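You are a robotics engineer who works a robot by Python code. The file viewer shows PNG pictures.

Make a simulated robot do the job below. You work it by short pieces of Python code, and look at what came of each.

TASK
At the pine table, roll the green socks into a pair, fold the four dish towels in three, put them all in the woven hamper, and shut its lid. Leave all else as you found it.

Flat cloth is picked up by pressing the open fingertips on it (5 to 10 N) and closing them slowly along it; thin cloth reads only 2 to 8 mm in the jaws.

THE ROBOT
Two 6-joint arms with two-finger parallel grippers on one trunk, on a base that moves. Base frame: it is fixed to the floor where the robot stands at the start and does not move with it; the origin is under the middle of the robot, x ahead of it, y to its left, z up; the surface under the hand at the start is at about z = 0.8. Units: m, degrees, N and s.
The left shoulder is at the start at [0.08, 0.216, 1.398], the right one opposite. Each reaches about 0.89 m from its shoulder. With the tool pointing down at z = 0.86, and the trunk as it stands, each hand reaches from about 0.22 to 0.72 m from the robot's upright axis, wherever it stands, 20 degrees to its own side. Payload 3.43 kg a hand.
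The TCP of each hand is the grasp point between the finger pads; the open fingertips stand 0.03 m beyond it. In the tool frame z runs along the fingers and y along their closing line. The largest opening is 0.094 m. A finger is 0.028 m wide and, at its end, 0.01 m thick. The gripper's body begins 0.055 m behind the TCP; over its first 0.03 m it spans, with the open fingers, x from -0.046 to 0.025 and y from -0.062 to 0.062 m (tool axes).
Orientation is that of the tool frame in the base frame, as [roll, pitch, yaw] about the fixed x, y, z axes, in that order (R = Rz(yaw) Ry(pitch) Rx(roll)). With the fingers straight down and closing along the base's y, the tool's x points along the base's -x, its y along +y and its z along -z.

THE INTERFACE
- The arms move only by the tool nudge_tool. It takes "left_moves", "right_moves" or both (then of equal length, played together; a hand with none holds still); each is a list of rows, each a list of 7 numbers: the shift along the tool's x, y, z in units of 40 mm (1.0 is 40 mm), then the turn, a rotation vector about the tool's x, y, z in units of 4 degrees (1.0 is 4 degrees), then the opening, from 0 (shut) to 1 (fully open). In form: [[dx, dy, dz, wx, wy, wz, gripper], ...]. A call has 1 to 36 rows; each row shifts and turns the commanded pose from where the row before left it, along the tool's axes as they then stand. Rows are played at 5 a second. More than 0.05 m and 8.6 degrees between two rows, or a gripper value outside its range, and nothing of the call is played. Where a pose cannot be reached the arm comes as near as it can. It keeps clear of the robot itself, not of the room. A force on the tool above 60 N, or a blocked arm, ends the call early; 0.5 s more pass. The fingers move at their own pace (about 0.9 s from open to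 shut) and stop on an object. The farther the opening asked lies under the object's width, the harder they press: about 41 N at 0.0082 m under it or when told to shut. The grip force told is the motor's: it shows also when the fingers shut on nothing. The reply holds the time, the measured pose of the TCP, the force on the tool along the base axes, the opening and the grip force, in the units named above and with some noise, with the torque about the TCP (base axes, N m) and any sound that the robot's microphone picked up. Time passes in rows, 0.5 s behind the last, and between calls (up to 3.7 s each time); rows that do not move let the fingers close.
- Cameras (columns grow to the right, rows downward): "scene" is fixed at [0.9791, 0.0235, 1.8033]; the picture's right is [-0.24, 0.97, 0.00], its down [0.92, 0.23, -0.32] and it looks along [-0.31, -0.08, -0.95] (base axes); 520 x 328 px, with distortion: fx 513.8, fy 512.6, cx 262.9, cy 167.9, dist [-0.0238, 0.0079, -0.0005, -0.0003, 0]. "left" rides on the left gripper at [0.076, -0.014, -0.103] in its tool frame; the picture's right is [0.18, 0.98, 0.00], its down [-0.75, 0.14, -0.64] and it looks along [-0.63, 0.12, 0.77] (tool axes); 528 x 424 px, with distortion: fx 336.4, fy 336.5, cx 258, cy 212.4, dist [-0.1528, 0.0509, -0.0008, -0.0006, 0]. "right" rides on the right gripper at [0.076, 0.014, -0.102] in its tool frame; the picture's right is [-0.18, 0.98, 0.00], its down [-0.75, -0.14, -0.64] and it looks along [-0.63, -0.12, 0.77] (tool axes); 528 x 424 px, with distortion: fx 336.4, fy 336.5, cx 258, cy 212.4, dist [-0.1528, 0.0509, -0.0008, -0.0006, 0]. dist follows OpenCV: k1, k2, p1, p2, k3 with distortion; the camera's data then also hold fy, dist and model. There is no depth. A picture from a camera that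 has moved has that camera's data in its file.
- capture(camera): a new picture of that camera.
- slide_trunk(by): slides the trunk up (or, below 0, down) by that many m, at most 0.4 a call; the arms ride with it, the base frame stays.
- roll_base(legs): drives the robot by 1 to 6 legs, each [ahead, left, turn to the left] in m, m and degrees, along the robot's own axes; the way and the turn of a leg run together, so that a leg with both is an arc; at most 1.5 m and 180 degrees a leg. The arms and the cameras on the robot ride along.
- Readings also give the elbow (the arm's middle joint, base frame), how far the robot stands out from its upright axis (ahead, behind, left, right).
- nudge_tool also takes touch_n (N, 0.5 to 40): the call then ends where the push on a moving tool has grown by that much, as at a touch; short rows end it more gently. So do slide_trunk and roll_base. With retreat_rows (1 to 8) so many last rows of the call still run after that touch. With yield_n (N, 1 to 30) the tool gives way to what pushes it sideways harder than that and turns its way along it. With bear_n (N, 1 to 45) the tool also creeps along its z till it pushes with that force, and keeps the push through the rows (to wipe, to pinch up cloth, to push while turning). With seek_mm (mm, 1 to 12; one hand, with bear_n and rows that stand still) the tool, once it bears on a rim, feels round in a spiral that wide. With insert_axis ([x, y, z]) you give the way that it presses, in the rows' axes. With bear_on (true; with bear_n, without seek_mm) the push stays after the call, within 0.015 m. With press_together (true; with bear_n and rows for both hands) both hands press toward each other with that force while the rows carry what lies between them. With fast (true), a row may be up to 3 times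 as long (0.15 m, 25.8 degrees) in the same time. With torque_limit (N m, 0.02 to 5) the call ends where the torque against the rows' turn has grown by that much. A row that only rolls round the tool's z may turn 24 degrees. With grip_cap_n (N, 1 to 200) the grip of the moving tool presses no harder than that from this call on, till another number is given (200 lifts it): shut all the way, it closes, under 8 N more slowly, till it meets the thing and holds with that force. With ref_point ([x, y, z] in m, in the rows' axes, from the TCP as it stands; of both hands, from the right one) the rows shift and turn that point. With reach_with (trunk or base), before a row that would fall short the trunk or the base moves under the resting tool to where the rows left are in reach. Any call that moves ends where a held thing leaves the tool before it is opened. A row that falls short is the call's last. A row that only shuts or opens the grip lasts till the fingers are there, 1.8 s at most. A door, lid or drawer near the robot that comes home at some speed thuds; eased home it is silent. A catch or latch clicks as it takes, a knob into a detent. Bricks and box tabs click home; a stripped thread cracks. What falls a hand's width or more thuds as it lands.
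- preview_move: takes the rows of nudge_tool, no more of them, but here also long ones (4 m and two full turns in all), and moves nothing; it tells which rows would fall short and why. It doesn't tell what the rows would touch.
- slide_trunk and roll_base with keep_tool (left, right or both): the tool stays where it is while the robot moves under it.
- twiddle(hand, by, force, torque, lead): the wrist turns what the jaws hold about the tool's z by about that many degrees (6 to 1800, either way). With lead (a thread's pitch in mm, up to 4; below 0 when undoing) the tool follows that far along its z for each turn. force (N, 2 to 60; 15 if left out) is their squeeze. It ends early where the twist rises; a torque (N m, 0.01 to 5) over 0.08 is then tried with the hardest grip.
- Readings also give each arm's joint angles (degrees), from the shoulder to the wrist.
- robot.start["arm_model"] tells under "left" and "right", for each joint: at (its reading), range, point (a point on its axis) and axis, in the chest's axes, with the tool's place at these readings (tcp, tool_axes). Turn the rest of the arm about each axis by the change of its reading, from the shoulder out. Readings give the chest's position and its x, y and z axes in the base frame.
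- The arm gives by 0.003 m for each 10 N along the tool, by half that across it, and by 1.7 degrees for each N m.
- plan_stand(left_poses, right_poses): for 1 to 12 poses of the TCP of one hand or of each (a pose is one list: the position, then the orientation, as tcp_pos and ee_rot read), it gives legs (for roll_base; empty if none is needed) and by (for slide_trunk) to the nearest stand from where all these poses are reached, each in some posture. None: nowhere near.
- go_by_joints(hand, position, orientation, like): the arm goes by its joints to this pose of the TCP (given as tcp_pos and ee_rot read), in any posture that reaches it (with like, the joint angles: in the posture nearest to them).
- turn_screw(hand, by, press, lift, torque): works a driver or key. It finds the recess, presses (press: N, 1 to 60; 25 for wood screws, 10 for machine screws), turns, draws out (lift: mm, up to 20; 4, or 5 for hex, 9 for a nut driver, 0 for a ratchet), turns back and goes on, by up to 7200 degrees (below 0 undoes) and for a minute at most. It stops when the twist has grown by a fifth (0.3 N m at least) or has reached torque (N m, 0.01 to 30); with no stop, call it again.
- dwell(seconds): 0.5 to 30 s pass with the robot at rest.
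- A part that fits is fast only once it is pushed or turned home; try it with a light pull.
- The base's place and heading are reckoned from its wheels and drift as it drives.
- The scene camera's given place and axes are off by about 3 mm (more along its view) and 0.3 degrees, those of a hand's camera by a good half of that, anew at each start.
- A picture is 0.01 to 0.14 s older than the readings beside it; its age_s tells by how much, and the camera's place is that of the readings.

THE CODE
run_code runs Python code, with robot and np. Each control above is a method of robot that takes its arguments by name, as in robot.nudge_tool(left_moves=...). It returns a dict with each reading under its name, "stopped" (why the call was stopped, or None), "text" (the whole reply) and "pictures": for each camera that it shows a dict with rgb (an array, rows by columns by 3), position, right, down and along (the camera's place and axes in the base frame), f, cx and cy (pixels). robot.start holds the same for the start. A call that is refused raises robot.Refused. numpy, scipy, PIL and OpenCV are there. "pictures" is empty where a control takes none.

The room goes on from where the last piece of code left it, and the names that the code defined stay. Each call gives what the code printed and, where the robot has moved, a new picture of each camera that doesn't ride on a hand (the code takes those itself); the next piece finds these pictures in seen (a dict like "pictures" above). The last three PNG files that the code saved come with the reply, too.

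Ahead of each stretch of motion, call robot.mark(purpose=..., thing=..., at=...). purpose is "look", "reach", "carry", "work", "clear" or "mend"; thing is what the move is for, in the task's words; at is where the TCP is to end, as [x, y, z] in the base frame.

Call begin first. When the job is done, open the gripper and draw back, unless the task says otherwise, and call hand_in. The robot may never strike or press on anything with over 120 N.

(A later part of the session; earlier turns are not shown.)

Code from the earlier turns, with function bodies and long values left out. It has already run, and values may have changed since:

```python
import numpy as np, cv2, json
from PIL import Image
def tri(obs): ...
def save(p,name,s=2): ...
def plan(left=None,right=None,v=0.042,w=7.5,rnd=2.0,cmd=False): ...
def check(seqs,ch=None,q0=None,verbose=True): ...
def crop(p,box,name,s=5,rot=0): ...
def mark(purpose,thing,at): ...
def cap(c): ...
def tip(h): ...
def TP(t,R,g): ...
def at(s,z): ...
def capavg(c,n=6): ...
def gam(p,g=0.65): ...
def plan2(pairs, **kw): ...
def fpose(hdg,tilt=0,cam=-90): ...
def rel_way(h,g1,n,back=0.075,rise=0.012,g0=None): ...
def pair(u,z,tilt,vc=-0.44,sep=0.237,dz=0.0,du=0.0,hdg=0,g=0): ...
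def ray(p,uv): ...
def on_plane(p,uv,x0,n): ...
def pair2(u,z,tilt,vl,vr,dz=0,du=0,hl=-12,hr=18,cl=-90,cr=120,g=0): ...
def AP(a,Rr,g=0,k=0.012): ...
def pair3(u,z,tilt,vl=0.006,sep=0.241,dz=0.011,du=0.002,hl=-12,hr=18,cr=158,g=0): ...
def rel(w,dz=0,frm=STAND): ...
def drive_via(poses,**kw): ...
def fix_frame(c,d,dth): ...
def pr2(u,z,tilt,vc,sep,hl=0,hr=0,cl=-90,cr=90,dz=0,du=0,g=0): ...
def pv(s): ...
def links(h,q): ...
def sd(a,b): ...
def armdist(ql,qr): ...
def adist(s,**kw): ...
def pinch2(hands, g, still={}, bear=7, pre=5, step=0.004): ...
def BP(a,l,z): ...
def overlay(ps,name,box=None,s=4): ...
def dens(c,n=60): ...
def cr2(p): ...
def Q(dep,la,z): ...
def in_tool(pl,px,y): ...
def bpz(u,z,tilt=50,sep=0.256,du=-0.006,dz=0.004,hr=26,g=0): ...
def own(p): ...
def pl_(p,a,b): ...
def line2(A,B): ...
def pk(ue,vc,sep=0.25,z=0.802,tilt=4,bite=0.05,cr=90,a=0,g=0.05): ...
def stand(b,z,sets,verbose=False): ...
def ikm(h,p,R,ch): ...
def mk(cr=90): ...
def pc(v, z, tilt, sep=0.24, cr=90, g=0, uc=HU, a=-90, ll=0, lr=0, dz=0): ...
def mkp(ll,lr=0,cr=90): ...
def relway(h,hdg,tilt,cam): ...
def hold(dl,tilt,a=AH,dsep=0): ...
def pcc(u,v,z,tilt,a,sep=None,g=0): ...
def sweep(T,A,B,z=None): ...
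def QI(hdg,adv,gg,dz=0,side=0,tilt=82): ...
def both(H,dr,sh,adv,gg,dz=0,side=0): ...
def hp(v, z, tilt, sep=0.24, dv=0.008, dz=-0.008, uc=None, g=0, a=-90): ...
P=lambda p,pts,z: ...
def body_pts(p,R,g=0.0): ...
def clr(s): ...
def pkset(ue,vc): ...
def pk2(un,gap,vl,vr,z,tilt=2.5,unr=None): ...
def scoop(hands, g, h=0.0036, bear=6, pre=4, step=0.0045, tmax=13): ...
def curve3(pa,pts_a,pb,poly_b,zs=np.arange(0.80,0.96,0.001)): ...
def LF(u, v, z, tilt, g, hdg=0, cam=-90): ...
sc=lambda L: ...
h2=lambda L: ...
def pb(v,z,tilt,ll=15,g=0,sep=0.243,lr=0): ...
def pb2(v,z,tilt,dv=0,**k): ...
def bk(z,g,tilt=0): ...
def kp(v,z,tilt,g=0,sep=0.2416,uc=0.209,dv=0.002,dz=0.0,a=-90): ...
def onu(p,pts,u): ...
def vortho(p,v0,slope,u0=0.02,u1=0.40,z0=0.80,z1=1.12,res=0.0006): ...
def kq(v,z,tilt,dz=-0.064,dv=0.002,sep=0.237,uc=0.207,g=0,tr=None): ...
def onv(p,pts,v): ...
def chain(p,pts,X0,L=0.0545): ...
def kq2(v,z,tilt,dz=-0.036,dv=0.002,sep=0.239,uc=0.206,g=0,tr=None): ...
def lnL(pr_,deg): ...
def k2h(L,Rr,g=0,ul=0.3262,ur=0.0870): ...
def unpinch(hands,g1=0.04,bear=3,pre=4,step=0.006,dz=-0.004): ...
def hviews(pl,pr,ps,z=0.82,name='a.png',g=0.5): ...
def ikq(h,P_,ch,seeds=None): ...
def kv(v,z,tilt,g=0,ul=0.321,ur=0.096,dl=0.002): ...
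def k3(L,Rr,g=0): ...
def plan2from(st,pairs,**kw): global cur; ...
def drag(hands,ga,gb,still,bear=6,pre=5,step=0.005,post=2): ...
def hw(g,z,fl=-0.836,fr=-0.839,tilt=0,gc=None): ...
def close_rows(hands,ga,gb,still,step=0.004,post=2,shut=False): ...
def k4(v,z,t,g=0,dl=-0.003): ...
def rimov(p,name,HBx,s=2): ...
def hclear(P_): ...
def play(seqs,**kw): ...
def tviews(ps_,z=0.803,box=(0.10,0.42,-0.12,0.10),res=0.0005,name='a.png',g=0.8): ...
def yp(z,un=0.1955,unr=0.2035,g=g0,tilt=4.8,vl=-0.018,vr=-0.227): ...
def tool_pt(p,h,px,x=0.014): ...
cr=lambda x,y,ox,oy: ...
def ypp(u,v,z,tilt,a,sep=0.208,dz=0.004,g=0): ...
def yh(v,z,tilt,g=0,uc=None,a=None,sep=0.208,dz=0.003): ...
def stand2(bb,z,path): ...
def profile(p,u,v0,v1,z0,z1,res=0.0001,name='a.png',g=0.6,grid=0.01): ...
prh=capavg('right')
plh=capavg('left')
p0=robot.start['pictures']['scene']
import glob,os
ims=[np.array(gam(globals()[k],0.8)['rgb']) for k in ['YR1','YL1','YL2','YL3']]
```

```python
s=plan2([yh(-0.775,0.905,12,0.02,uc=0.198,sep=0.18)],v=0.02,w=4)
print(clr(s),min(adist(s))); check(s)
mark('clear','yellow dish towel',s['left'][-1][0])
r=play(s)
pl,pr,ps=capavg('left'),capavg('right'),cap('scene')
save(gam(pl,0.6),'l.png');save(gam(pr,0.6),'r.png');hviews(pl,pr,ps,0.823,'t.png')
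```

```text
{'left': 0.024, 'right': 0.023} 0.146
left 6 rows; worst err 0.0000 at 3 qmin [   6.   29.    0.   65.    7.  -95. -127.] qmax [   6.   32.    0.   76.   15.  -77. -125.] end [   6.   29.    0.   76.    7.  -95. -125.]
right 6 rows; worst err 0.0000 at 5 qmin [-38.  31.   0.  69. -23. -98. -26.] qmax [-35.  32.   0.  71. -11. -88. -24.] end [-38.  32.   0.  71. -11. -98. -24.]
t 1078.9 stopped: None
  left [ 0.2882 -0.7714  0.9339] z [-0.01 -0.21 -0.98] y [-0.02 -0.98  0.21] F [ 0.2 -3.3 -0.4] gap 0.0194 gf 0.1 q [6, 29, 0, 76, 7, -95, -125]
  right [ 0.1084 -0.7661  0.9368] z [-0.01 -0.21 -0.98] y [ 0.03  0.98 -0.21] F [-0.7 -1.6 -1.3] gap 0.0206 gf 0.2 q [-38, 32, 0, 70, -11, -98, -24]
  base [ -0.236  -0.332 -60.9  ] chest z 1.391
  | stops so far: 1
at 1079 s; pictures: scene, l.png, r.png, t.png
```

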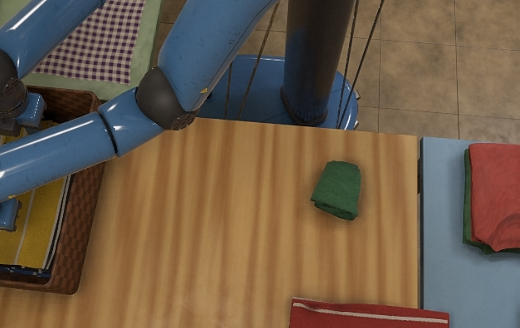

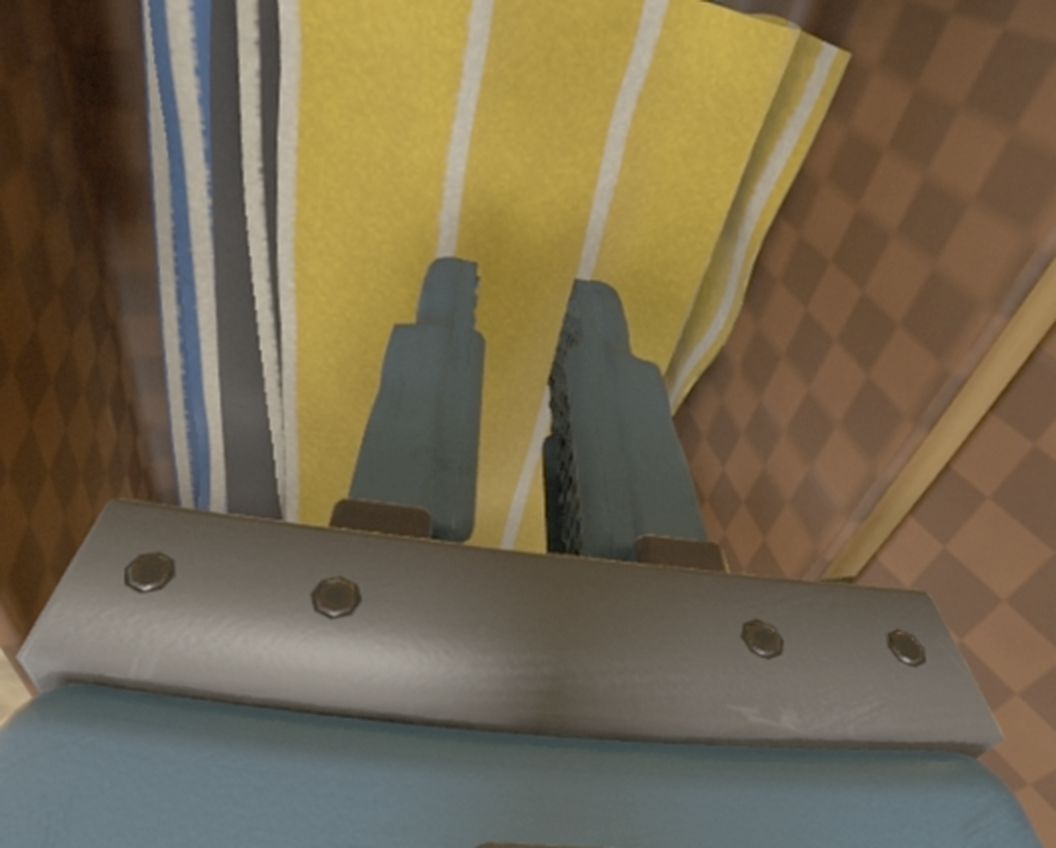

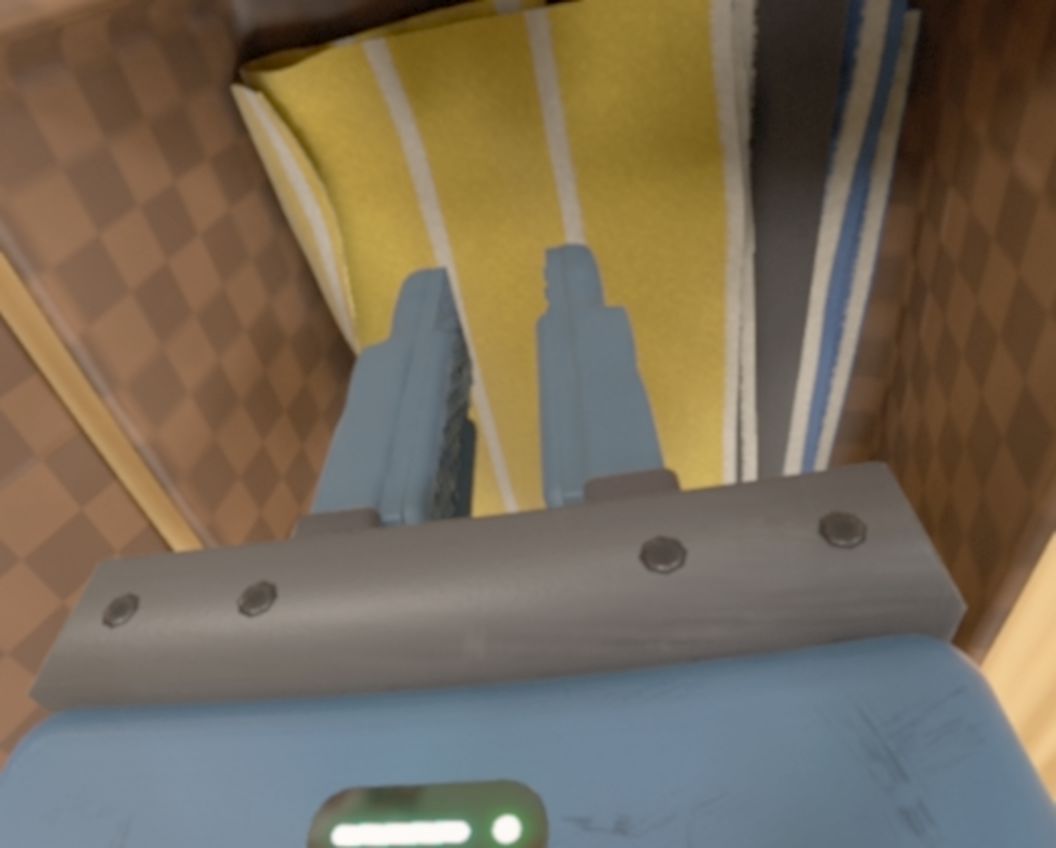

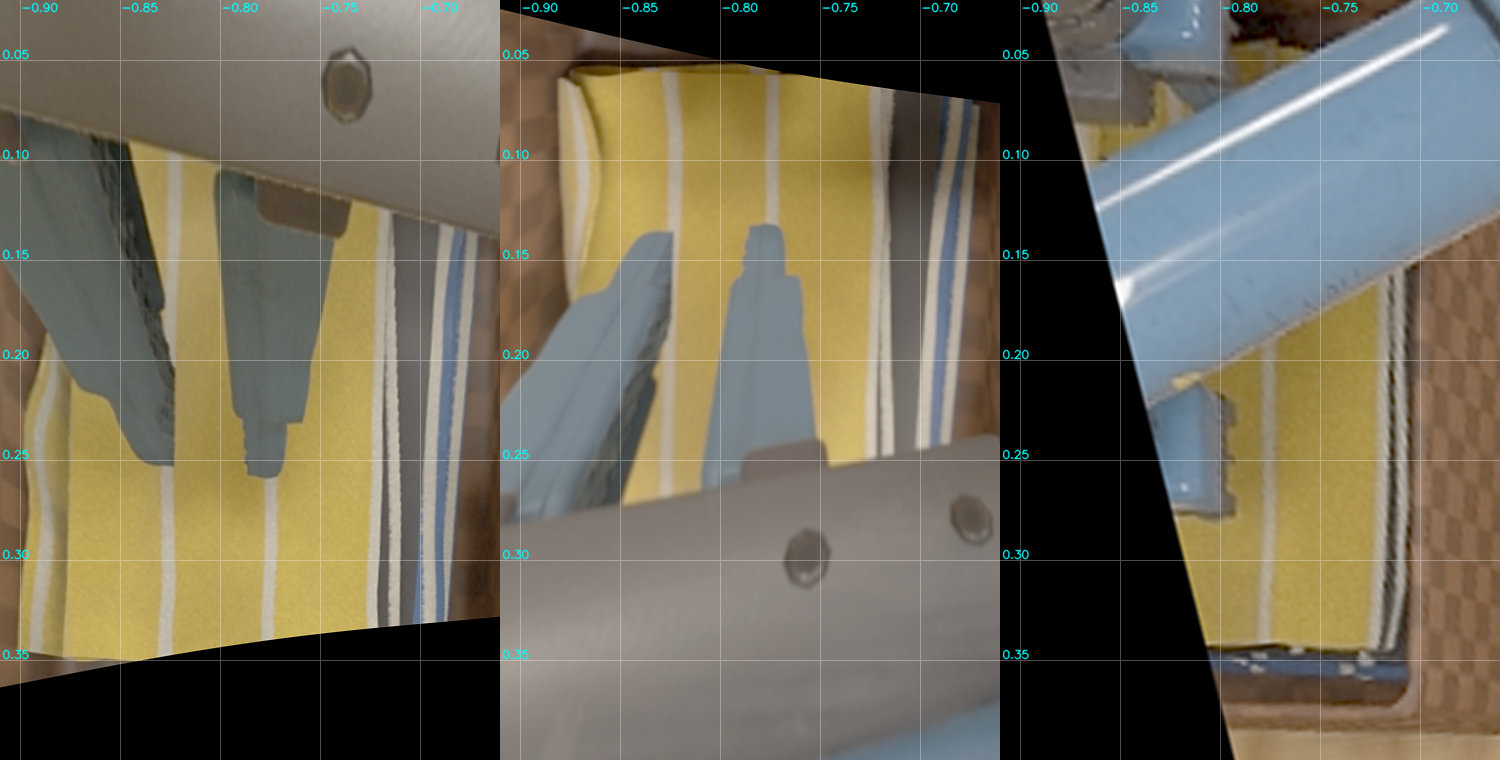

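```python
def T2(pa,a,pb,b): 
    X,e=tri([(pa,(a[0]/2,a[1]/2)),(pb,(b[0]/2,b[1]/2))]); return X.round(4),np.round(e,4)
print('L hem corner',T2(plh,(574,35),pl,(851,52)))
print('L crease end',T2(plh,(515,13),pl,(797,30)))
print('R corner',T2(prh,(503,92),pr,(232,86)))
print('R crease end',T2(prh,(517,77),pr,(241,72)))
print('R s3 end',T2(prh,(682,62),pr,(374,40)))
print('R s2 end',T2(prh,(897,57),pr,(536,10)))
print('R strip inner',T2(prh,(541,110),pr,(262,94)))
crop(gam(pr,0.5),(95,0,295,190),'a.png',5)
crop(gam(pl,0.6),(320,0,450,220),'b.png',5)
```

```text
L hem corner (array([ 0.3468, -0.8861,  0.8426]), array([0.0003, 0.0003]))
L crease end (array([ 0.3477, -0.878 ,  0.8231]), array([0.0002, 0.0002]))
R corner (array([ 0.0602, -0.8838,  0.8185]), array([0.0004, 0.0004]))
R crease end (array([ 0.0566, -0.8786,  0.8176]), array([0.0002, 0.0002]))
R s3 end (array([ 0.0574, -0.8281,  0.8157]), array([0.0003, 0.0003]))
R s2 end (array([ 0.0582, -0.7737,  0.8218]), array([0.0003, 0.0003]))
R strip inner (array([ 0.0638, -0.8665,  0.829 ]), array([0.0006, 0.0006]))
at 1079 s; pictures: a.png, b.png
```

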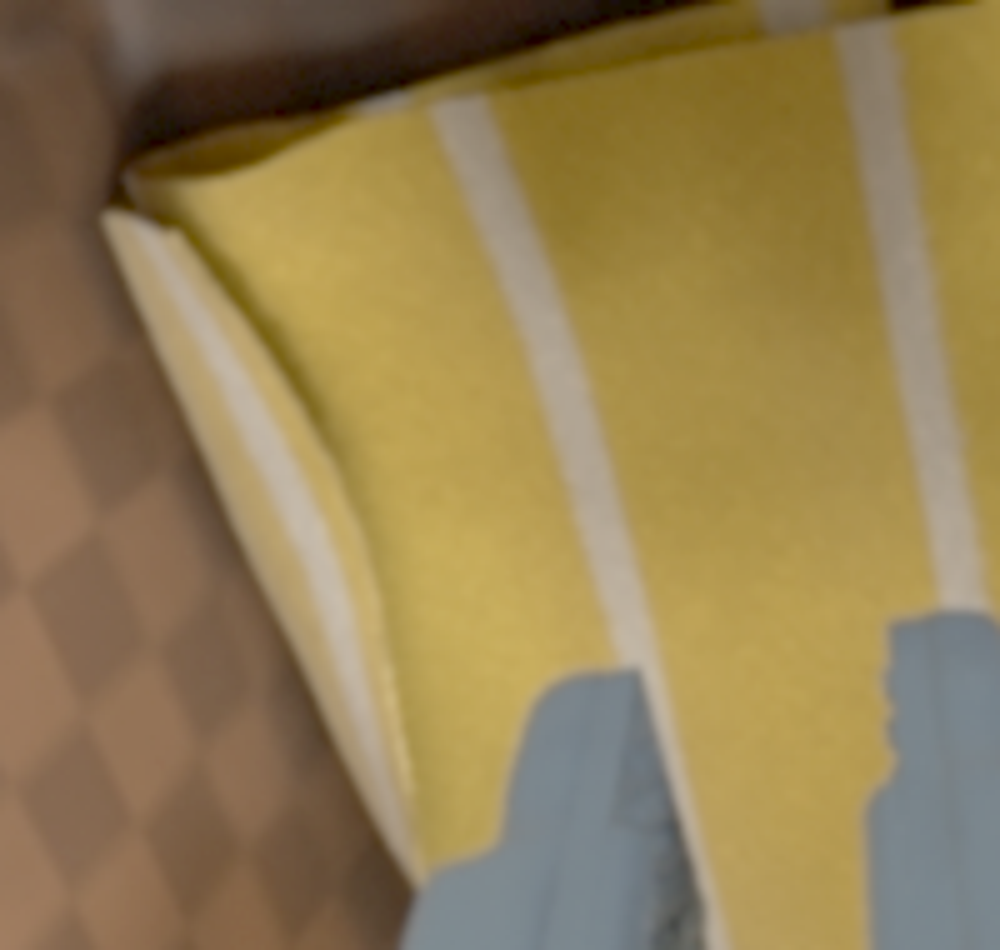

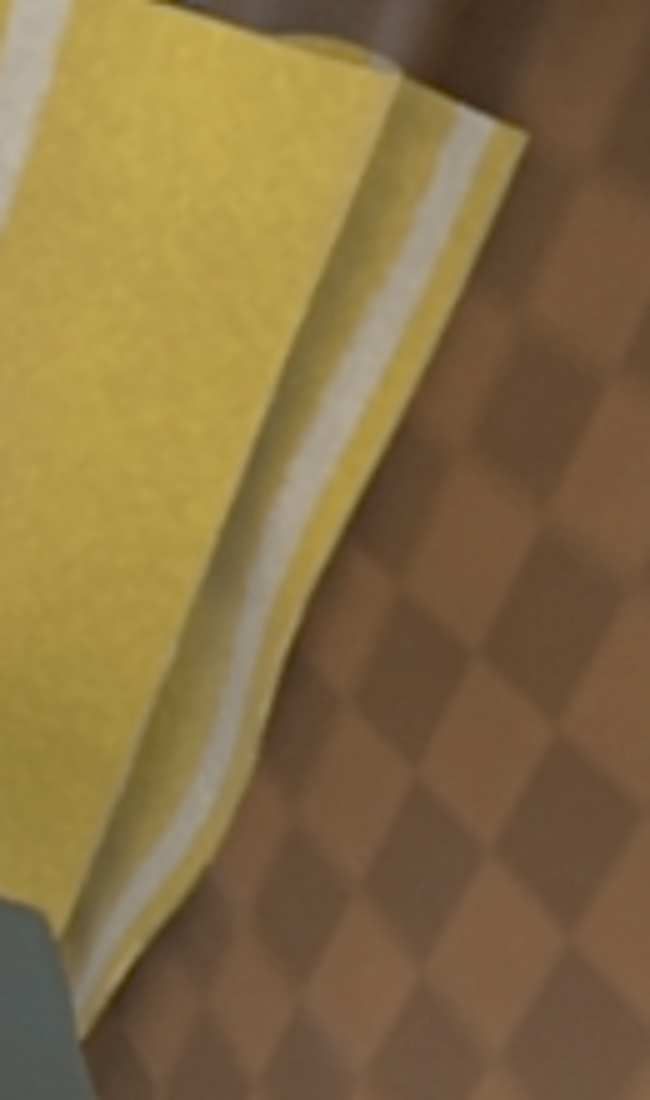

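```python
def yk(L,Rr,g=0,ul=0.313,ur=0.092): return k2h(L,Rr,g=g/0.094,ul=ul,ur=ur)
def yq(v,z,t,g=0,**k): return yk((v,z,t),(v,z,t),g,**k)
s=plan2([yq(-0.732,0.865,3,0.026),yq(-0.729,0.834,0,0.026)],v=0.02,w=4)
print(clr(s),min(adist(s))); check(s)
mark('mend','yellow dish towel',s['left'][-1][0])
r=play(s)
pl1,pr1=pl,pr
pl,pr,ps=capavg('left'),capavg('right'),cap('scene')
save(gam(pl,0.6),'l.png');save(gam(pr,0.6),'r.png');hviews(pl,pr,ps,0.819,'t.png')
```

```text
{'left': 0.014, 'right': 0.02} 0.148
left 7 rows; worst err 0.0000 at 3 qmin [   6.   29.    0.   60.   -0.  -95. -127.] qmax [   8.   31.    0.   75.    7.  -91. -125.] end [   8.   31.    0.   60.   -0.  -91. -127.]
right 7 rows; worst err 0.0000 at 5 qmin [-38.  29.   0.  63. -11. -98. -25.] qmax [-36.  32.   0.  70.   0. -92. -24.] end [-36.  29.   0.  63.   0. -92. -25.]
t 1080.8 stopped: None
  left [ 0.3129 -0.7288  0.8649] z [-0. -0. -1.] y [-0. -1.  0.] F [-1.3 -2.3  2. ] gap 0.0264 gf 0.0 q [8, 31, 0, 60, 0, -91, -127]
  right [ 0.092  -0.7291  0.8647] z [ 0. -0. -1.] y [-0.  1. -0.] F [-1.2 -0.7 -0.3] gap 0.0255 gf 0.0 q [-36, 29, 0, 64, 0, -92, -25]
  base [ -0.236  -0.332 -60.9  ] chest z 1.391
  | stops so far: 1
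at 1081 s; pictures: scene, l.png, r.png, t.png
```

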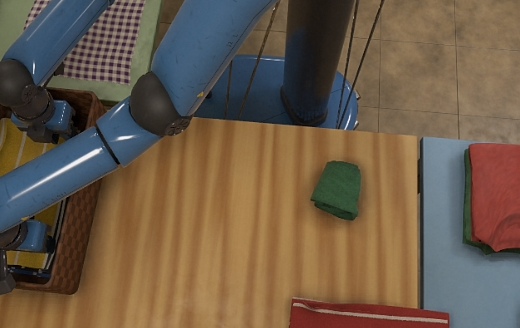

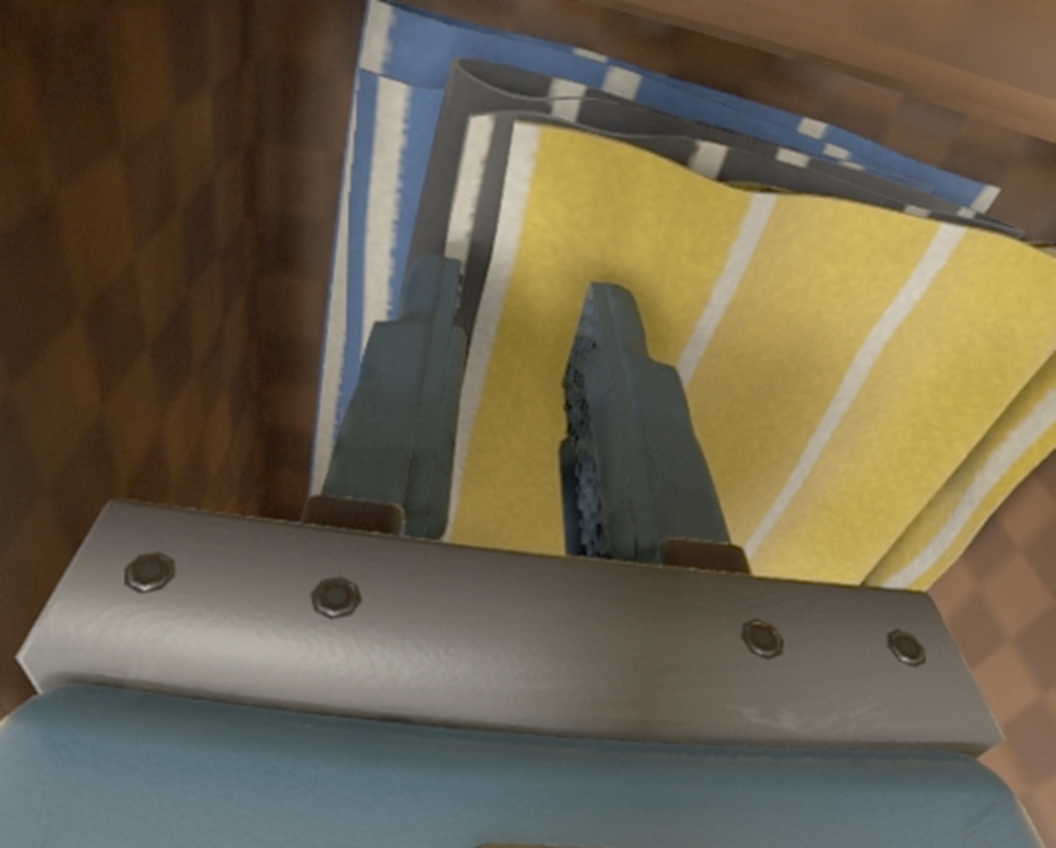

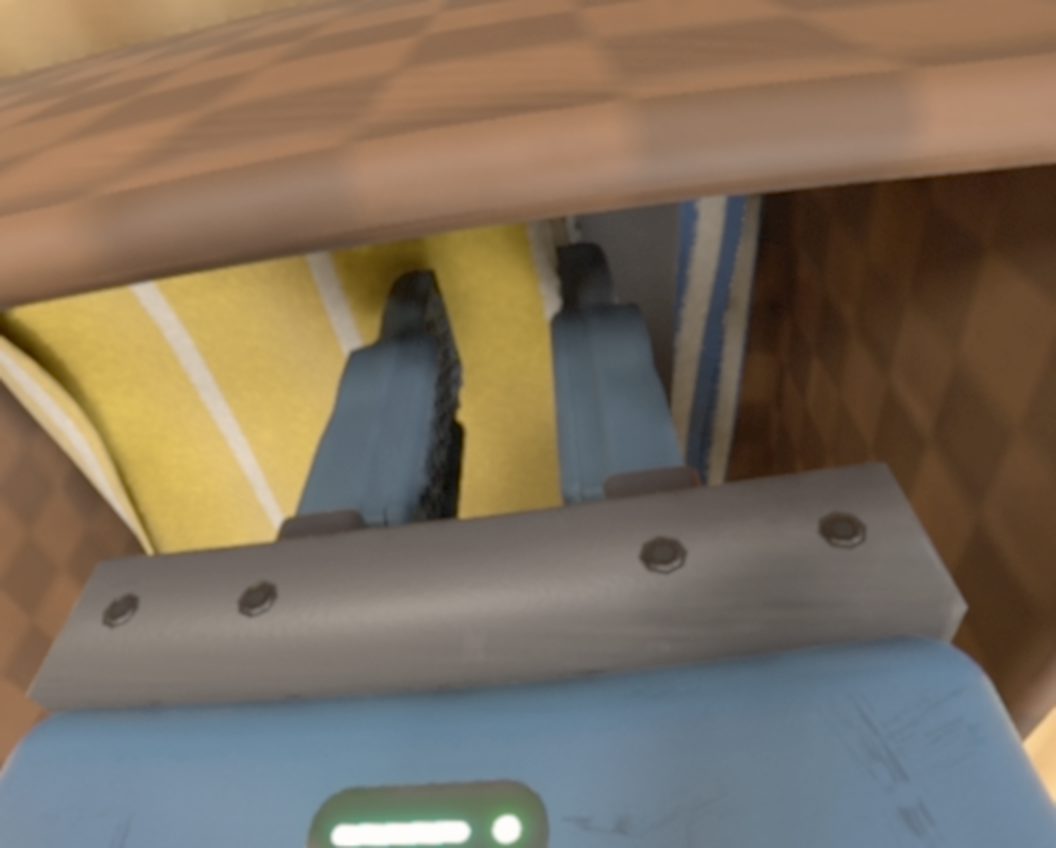

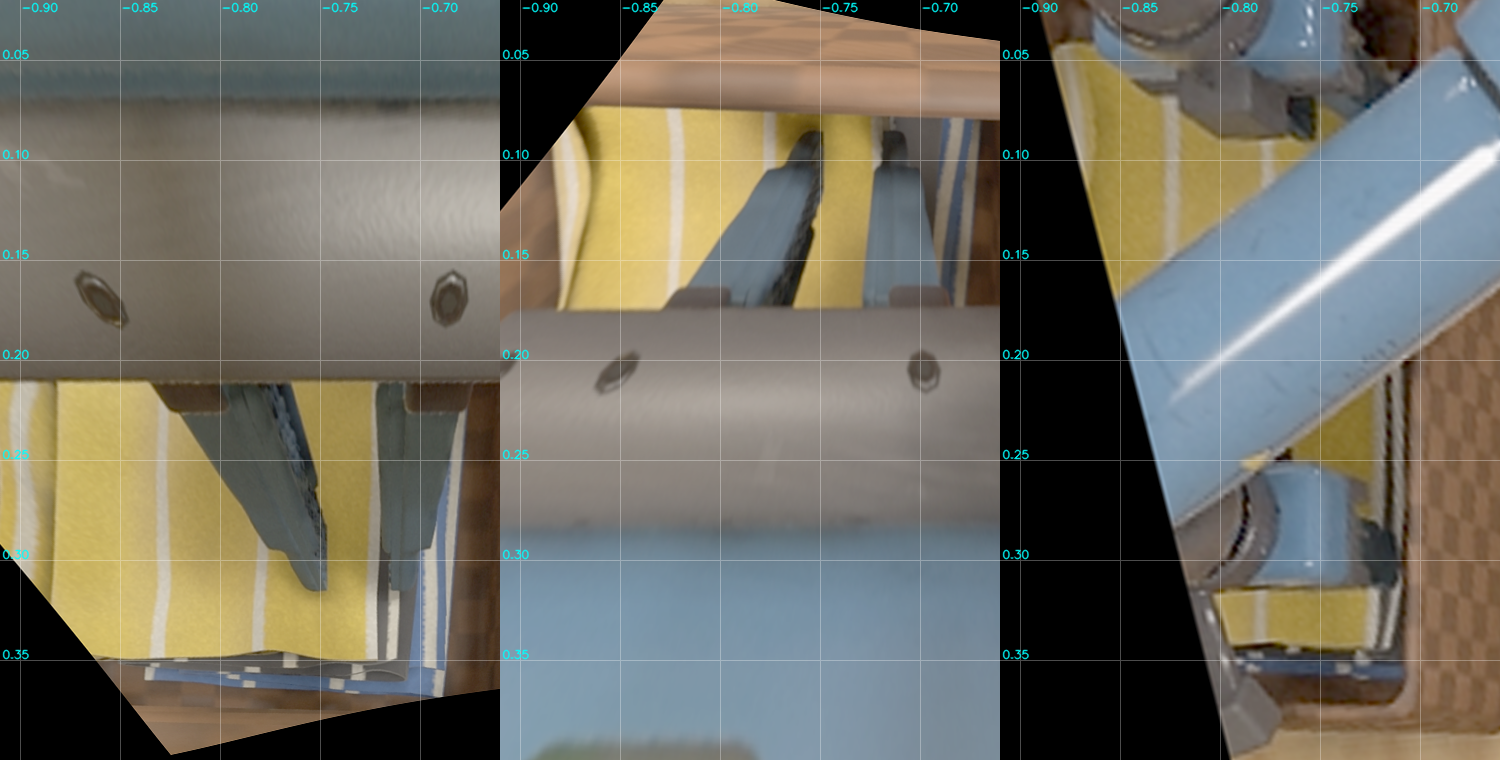

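```python
s=plan2([yk((-0.7295,0.8205,0),(-0.729,0.8205,0),0.026)],v=0.005,w=4)
s={h:v+[v[-1]]*2 for h,v in s.items()}
r=play(s); print(tip('left'),tip('right'))
pl2,pr2_=pl,pr
pl,pr=capavg('left'),capavg('right')
crop(gam(pl,0.6),(150,20,400,220),'a.png',4); crop(gam(pr,0.55),(140,80,390,260),'b.png',4)
```

```text
t 1082.3 stopped: None
  left [ 0.3127 -0.7294  0.85  ] z [-0.01  0.01 -1.  ] y [-0.   -1.   -0.01] F [ 0.  -1.9  1.2] gap 0.0264 gf 0.1 q [8, 32, 0, 56, 0, -88, -127]
  right [ 0.0917 -0.7294  0.8506] z [ 0. -0. -1.] y [-0.  1. -0.] F [-1.1  0.5  1.9] gap 0.0255 gf 0.1 q [-36, 29, 0, 61, 0, -90, -25]
  base [ -0.236  -0.332 -60.9  ] chest z 1.391
  | stops so far: 1
[ 0.3125 -0.7292  0.82  ] [ 0.0918 -0.7295  0.8206]
at 1082 s; pictures: scene, a.png, b.png
```

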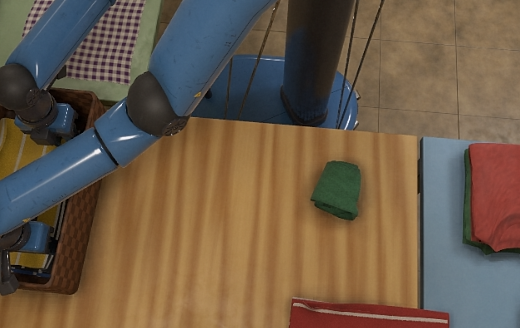

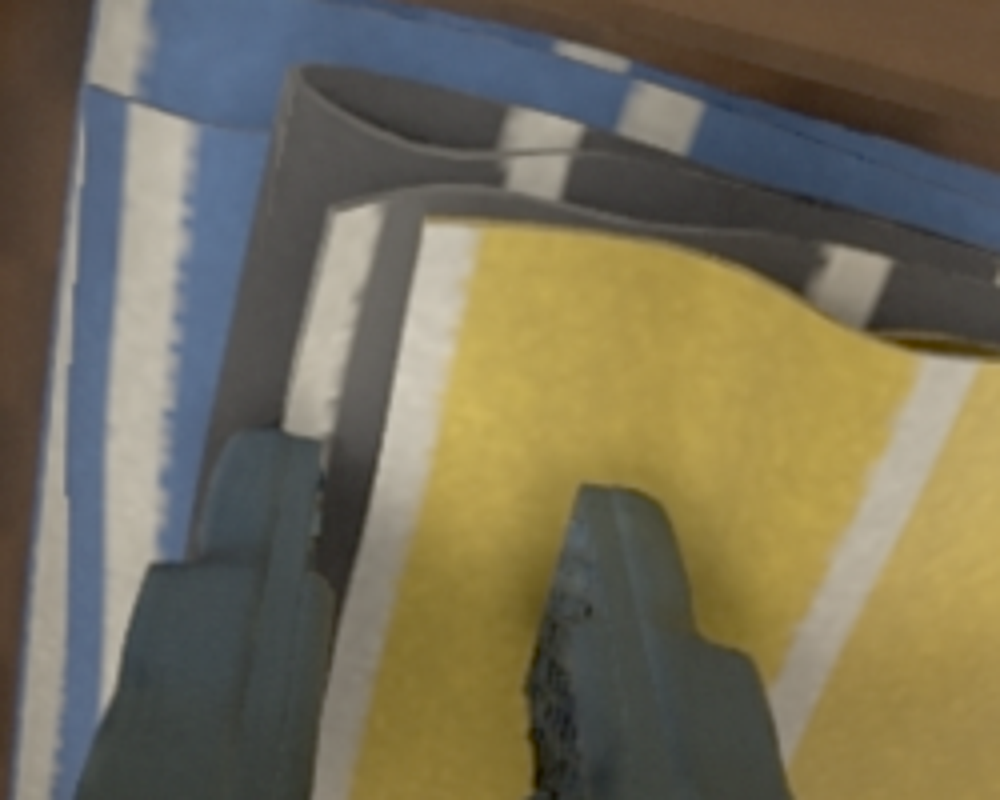

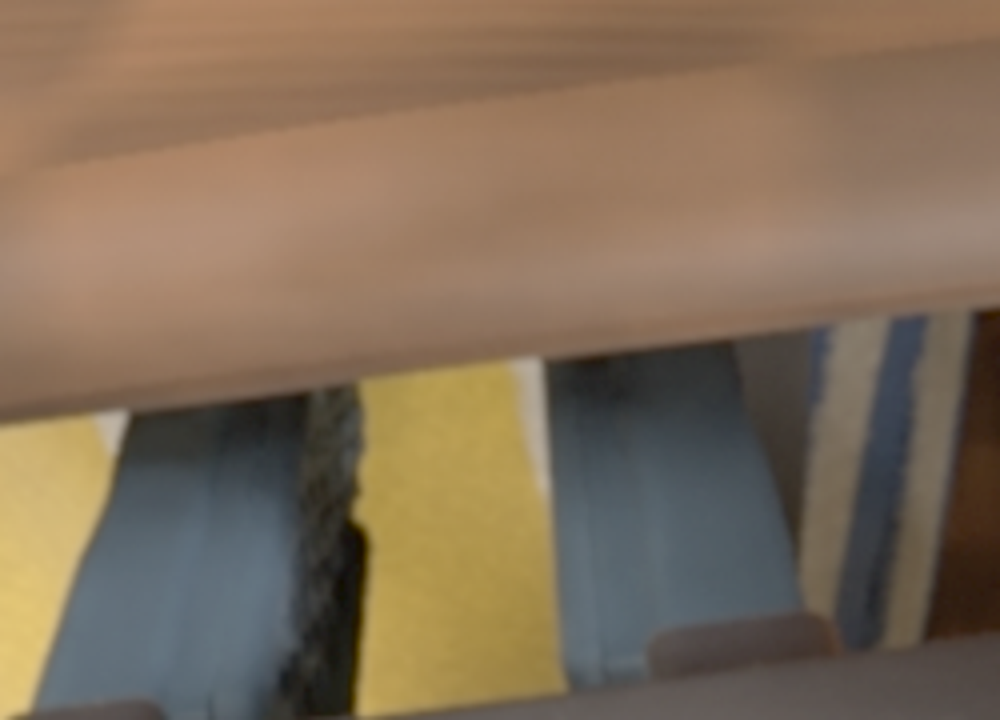

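```python
c2=lambda x,y,x0=150,y0=20,s=4:(2*(x0+x/s),2*(y0+y/s))
crop(gam(pl2,0.6),(150,0,400,200),'a.png',4)
print(T2(pl2,(514,122),pl,c2(422,222)))
print(T2(pl2,(470,117),pl,c2(330,210)))
print(T2(pl2,(357,69),pl,c2(86,85)))
print(T2(pl2,(753,193),pl,c2(922,353)))
ps=cap('scene'); crop(ps,(0,90,110,300),'b.png',5)
```

```text
(array([ 0.3606, -0.7196,  0.8611]), array([0.0001, 0.0001]))
(array([ 0.3583, -0.713 ,  0.8546]), array([0.0004, 0.0004]))
(array([ 0.351 , -0.6848,  0.8035]), array([0., 0.]))
(array([ 0.3374, -0.787 ,  0.7965]), array([0.0011, 0.0011]))
at 1082 s; pictures: a.png, b.png
```

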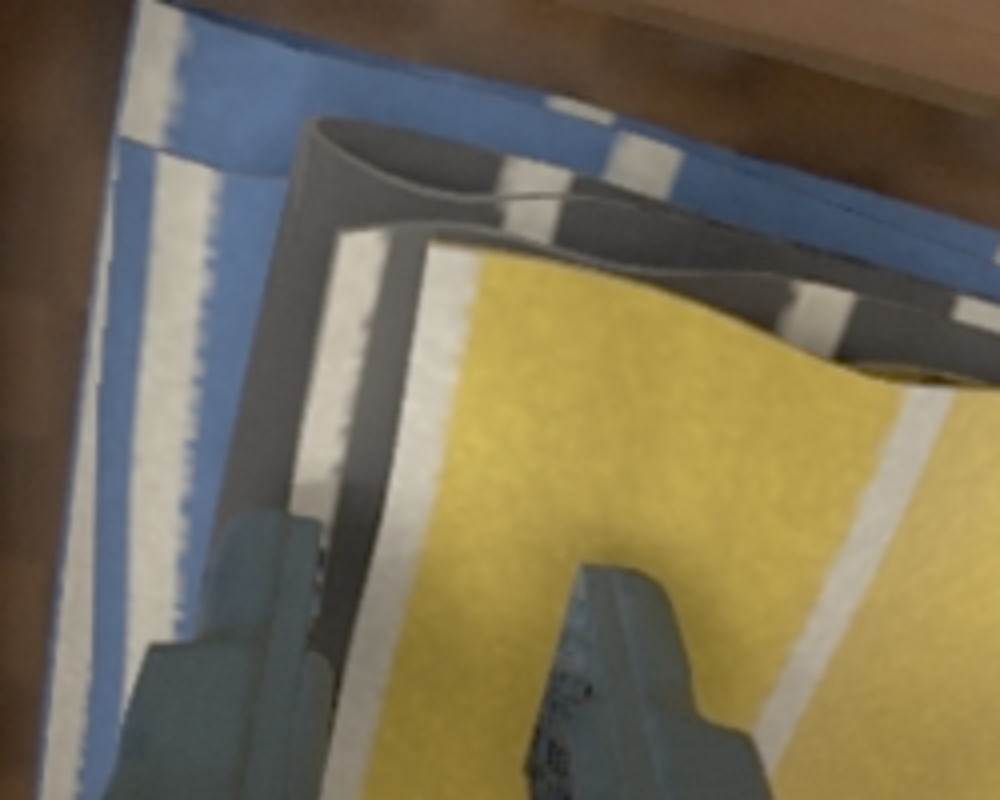

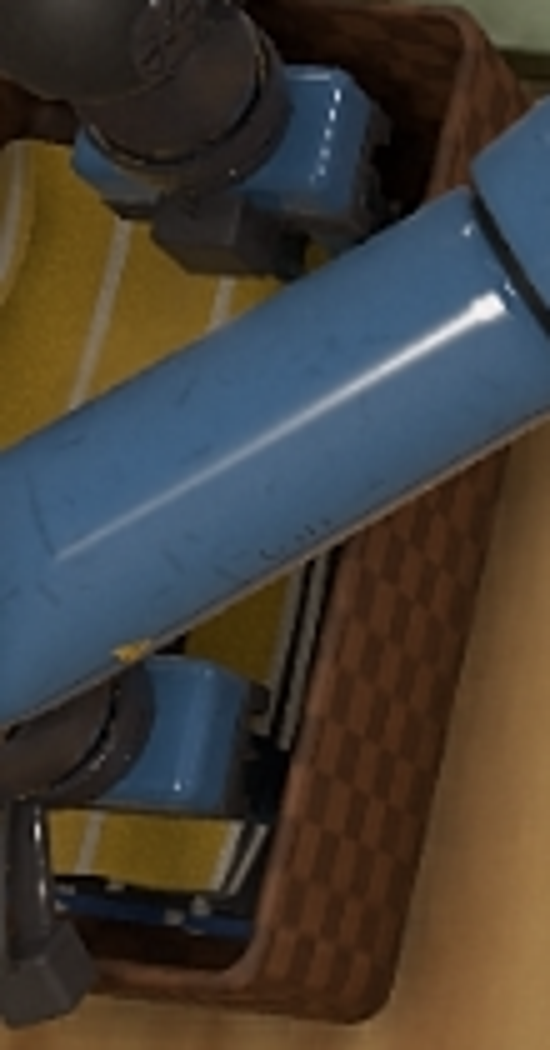

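```python
UR=0.104;UL=0.313
def yk(L,Rr,g=0,ul=None,ur=None): return k2h(L,Rr,g=g/0.094,ul=ul or UL,ur=ur or UR)
g=0.026/0.094
s=plan(right=[TP([0.092,-0.729,0.828],fpose(-90,0,90),g),TP([UR,-0.7295,0.828],fpose(-90,0,90),g),TP([UR,-0.7295,0.820],fpose(-90,0,90),g)],v=0.007,rnd=1)
r=play(s,quiet=True)
r=drag(['left','right'],0.026,0.026,{},bear=3,pre=4,post=1); print(tip('left'),tip('right'))
pl,pr=capavg('left'),capavg('right')
crop(gam(pl,0.6),(150,20,400,220),'a.png',4); crop(gam(pr,0.55),(140,60,390,260),'b.png',4)
```

```text
t 1085.3 stopped: None
  left [ 0.313  -0.7302  0.848 ] z [-0.    0.01 -1.  ] y [-0.   -1.   -0.01] F [-0.1 -1.9  1.3] gap 0.0264 gf 0.0 q [8, 32, 0, 55, 0, -88, -127]
  right [ 0.1043 -0.7291  0.8478] z [-0.01  0.01 -1.  ] y [-0.    1.    0.01] F [-0.5 -0.1  0.3] gap 0.0255 gf 0.1 q [-37, 32, 0, 55, 0, -88, -25]
  base [ -0.236  -0.332 -60.9  ] chest z 1.391
  | stops so far: 1
[ 0.3129 -0.73    0.818 ] [ 0.1041 -0.729   0.8178]
at 1086 s; pictures: scene, a.png, b.png
```

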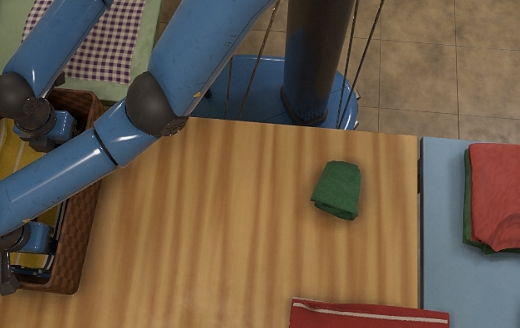

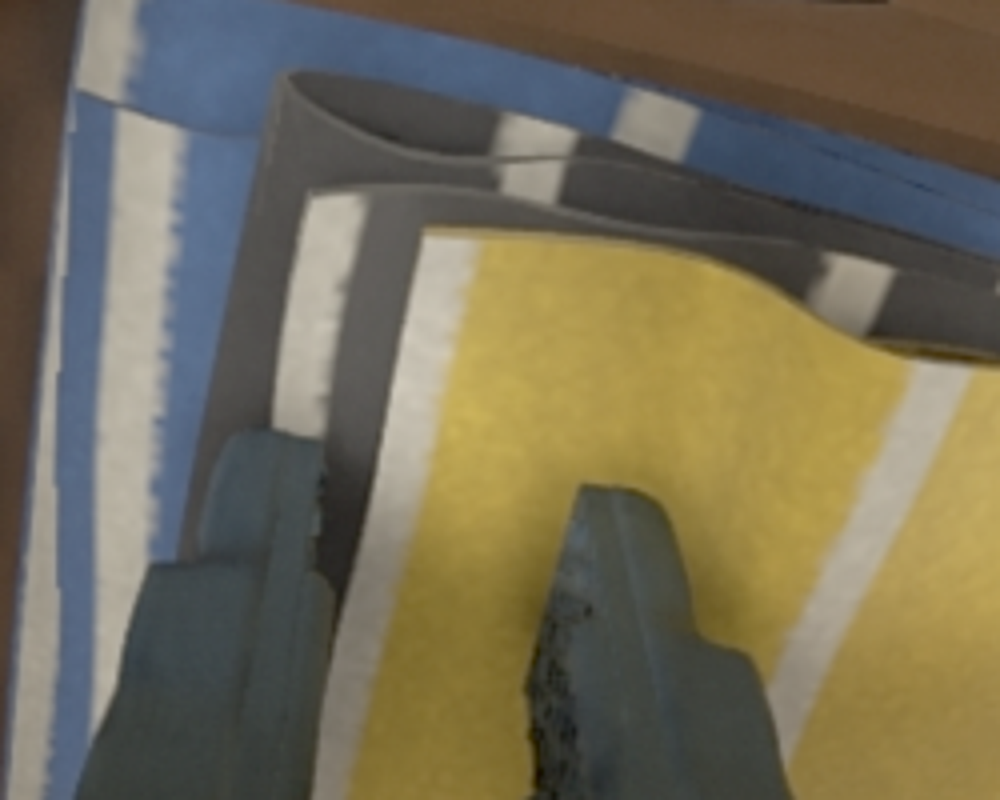

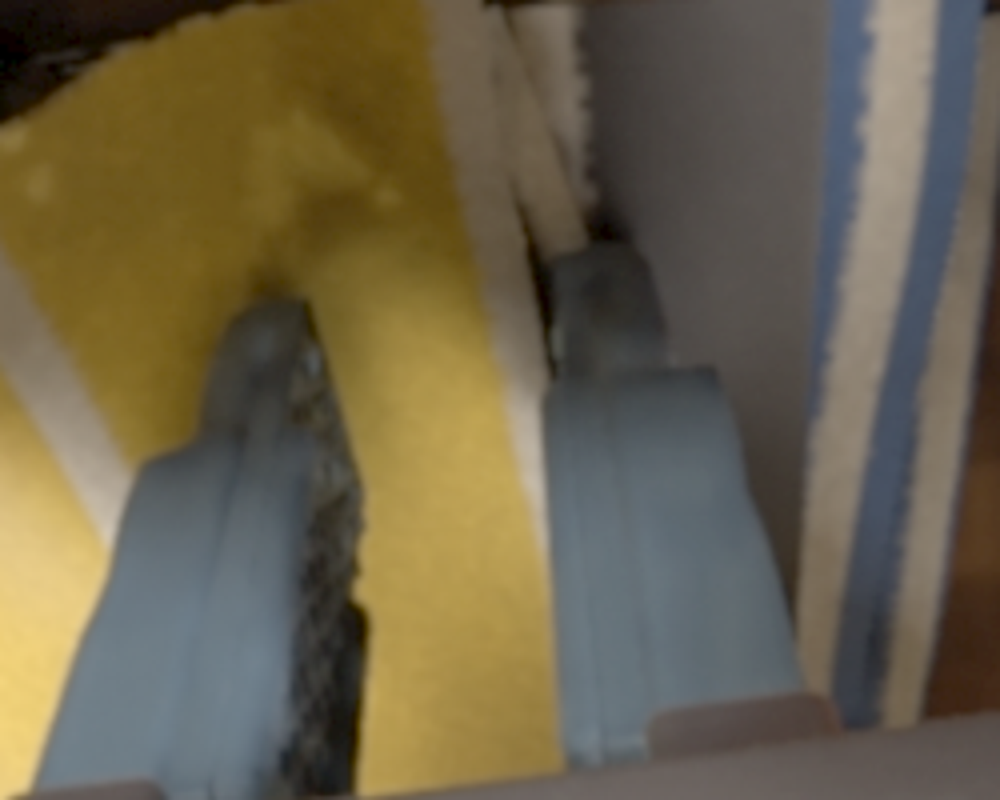

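```python
r=close_rows(['left','right'],0.026,0.015,{'left':1,'right':-1},step=0.0037,post=2); print(tip('left'),tip('right'))
pl,pr=capavg('left'),capavg('right')
crop(gam(pl,0.6),(150,20,400,220),'a.png',4); crop(gam(pr,0.55),(140,60,390,260),'b.png',4)
```

```text
t 1086.6 stopped: None
  left [ 0.3127 -0.7351  0.8478] z [ 0.    0.01 -1.  ] y [-0.   -1.   -0.01] F [-0.8 -0.8 -0.2] gap 0.0151 gf 0.0 q [8, 33, 0, 54, 0, -87, -126]
  right [ 0.1043 -0.7348  0.8476] z [-0.    0.01 -1.  ] y [-0.    1.    0.01] F [-1.6  1.7 -1. ] gap 0.0125 gf 0.3 q [-36, 33, 0, 54, 0, -87, -25]
  base [ -0.236  -0.332 -60.9  ] chest z 1.391
  | stops so far: 1
[ 0.3128 -0.7349  0.8178] [ 0.1042 -0.7346  0.8176]
at 1087 s; pictures: scene, a.png, b.png
```

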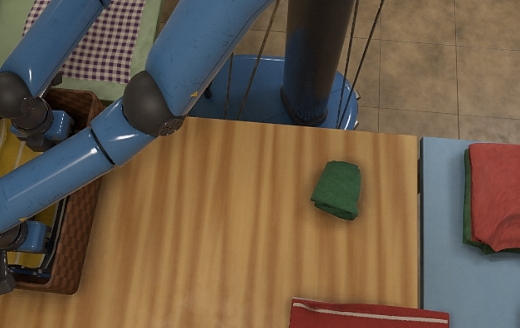

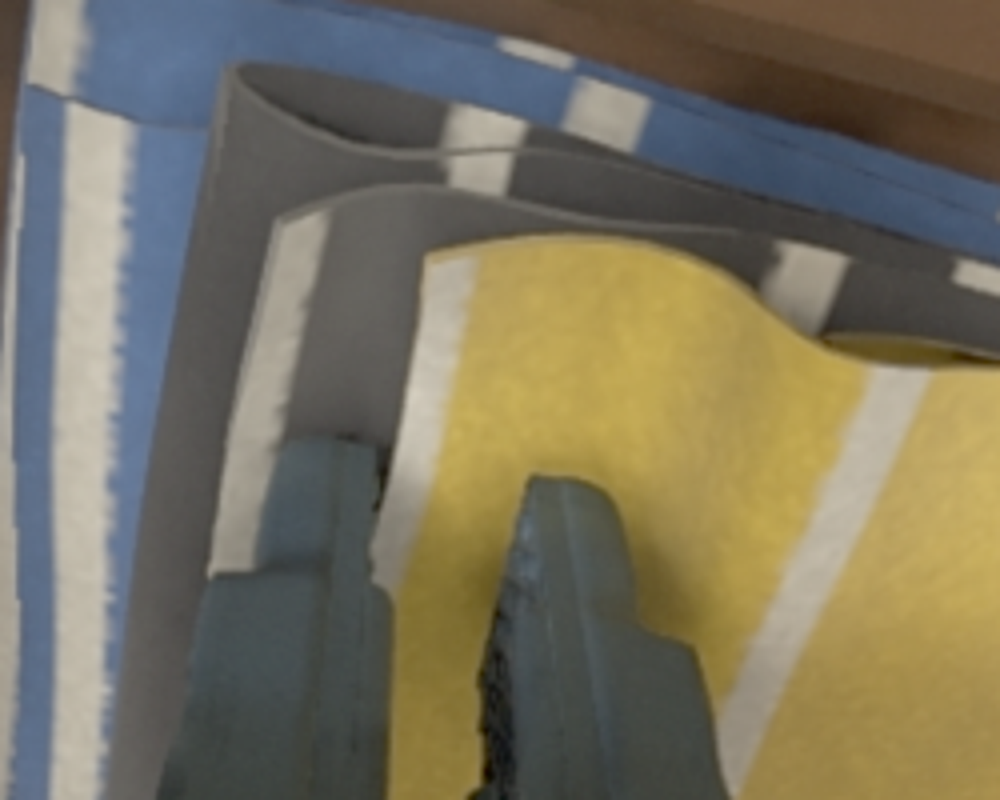

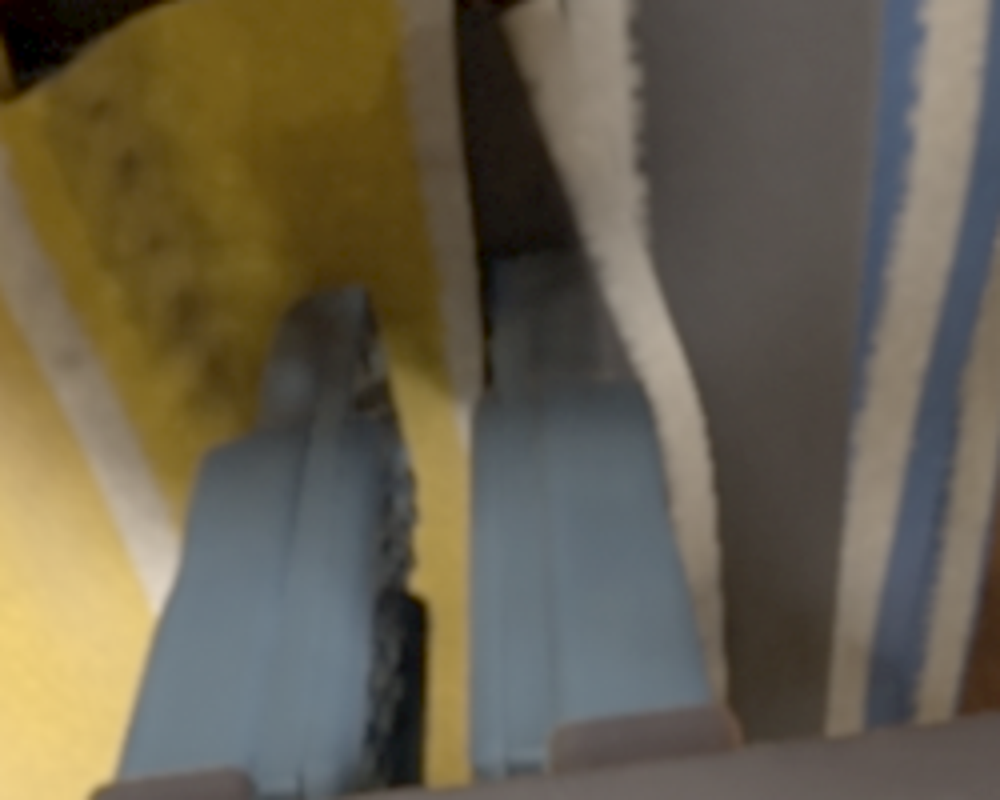

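```python
r=close_rows(['left','right'],0.015,0.012,{'left':1,'right':-1},step=0.003,post=3,shut=True); print(tip('left'),tip('right'))
pl,pr=capavg('left'),capavg('right')
crop(gam(pl,0.6),(150,20,400,220),'a.png',4); crop(gam(pr,0.55),(140,60,390,260),'b.png',4)
```

```text
t 1087.9 stopped: None
  left [ 0.3124 -0.7407  0.848 ] z [ 0.    0.01 -1.  ] y [-0.   -1.   -0.01] F [-1.3  0.1  0.4] gap 0.0 gf 31.8 q [7, 34, 0, 52, 0, -86, -126]
  right [ 0.1039 -0.74    0.849 ] z [-0.    0.01 -1.  ] y [-0.    1.    0.01] F [-0.8  1.1  0.5] gap 0.0043 gf 4.7 q [-36, 33, 0, 54, 0, -87, -26]
  base [ -0.236  -0.332 -60.9  ] chest z 1.391
  | stops so far: 1
[ 0.3125 -0.7405  0.818 ] [ 0.1039 -0.7398  0.819 ]
at 1088 s; pictures: scene, a.png, b.png
```

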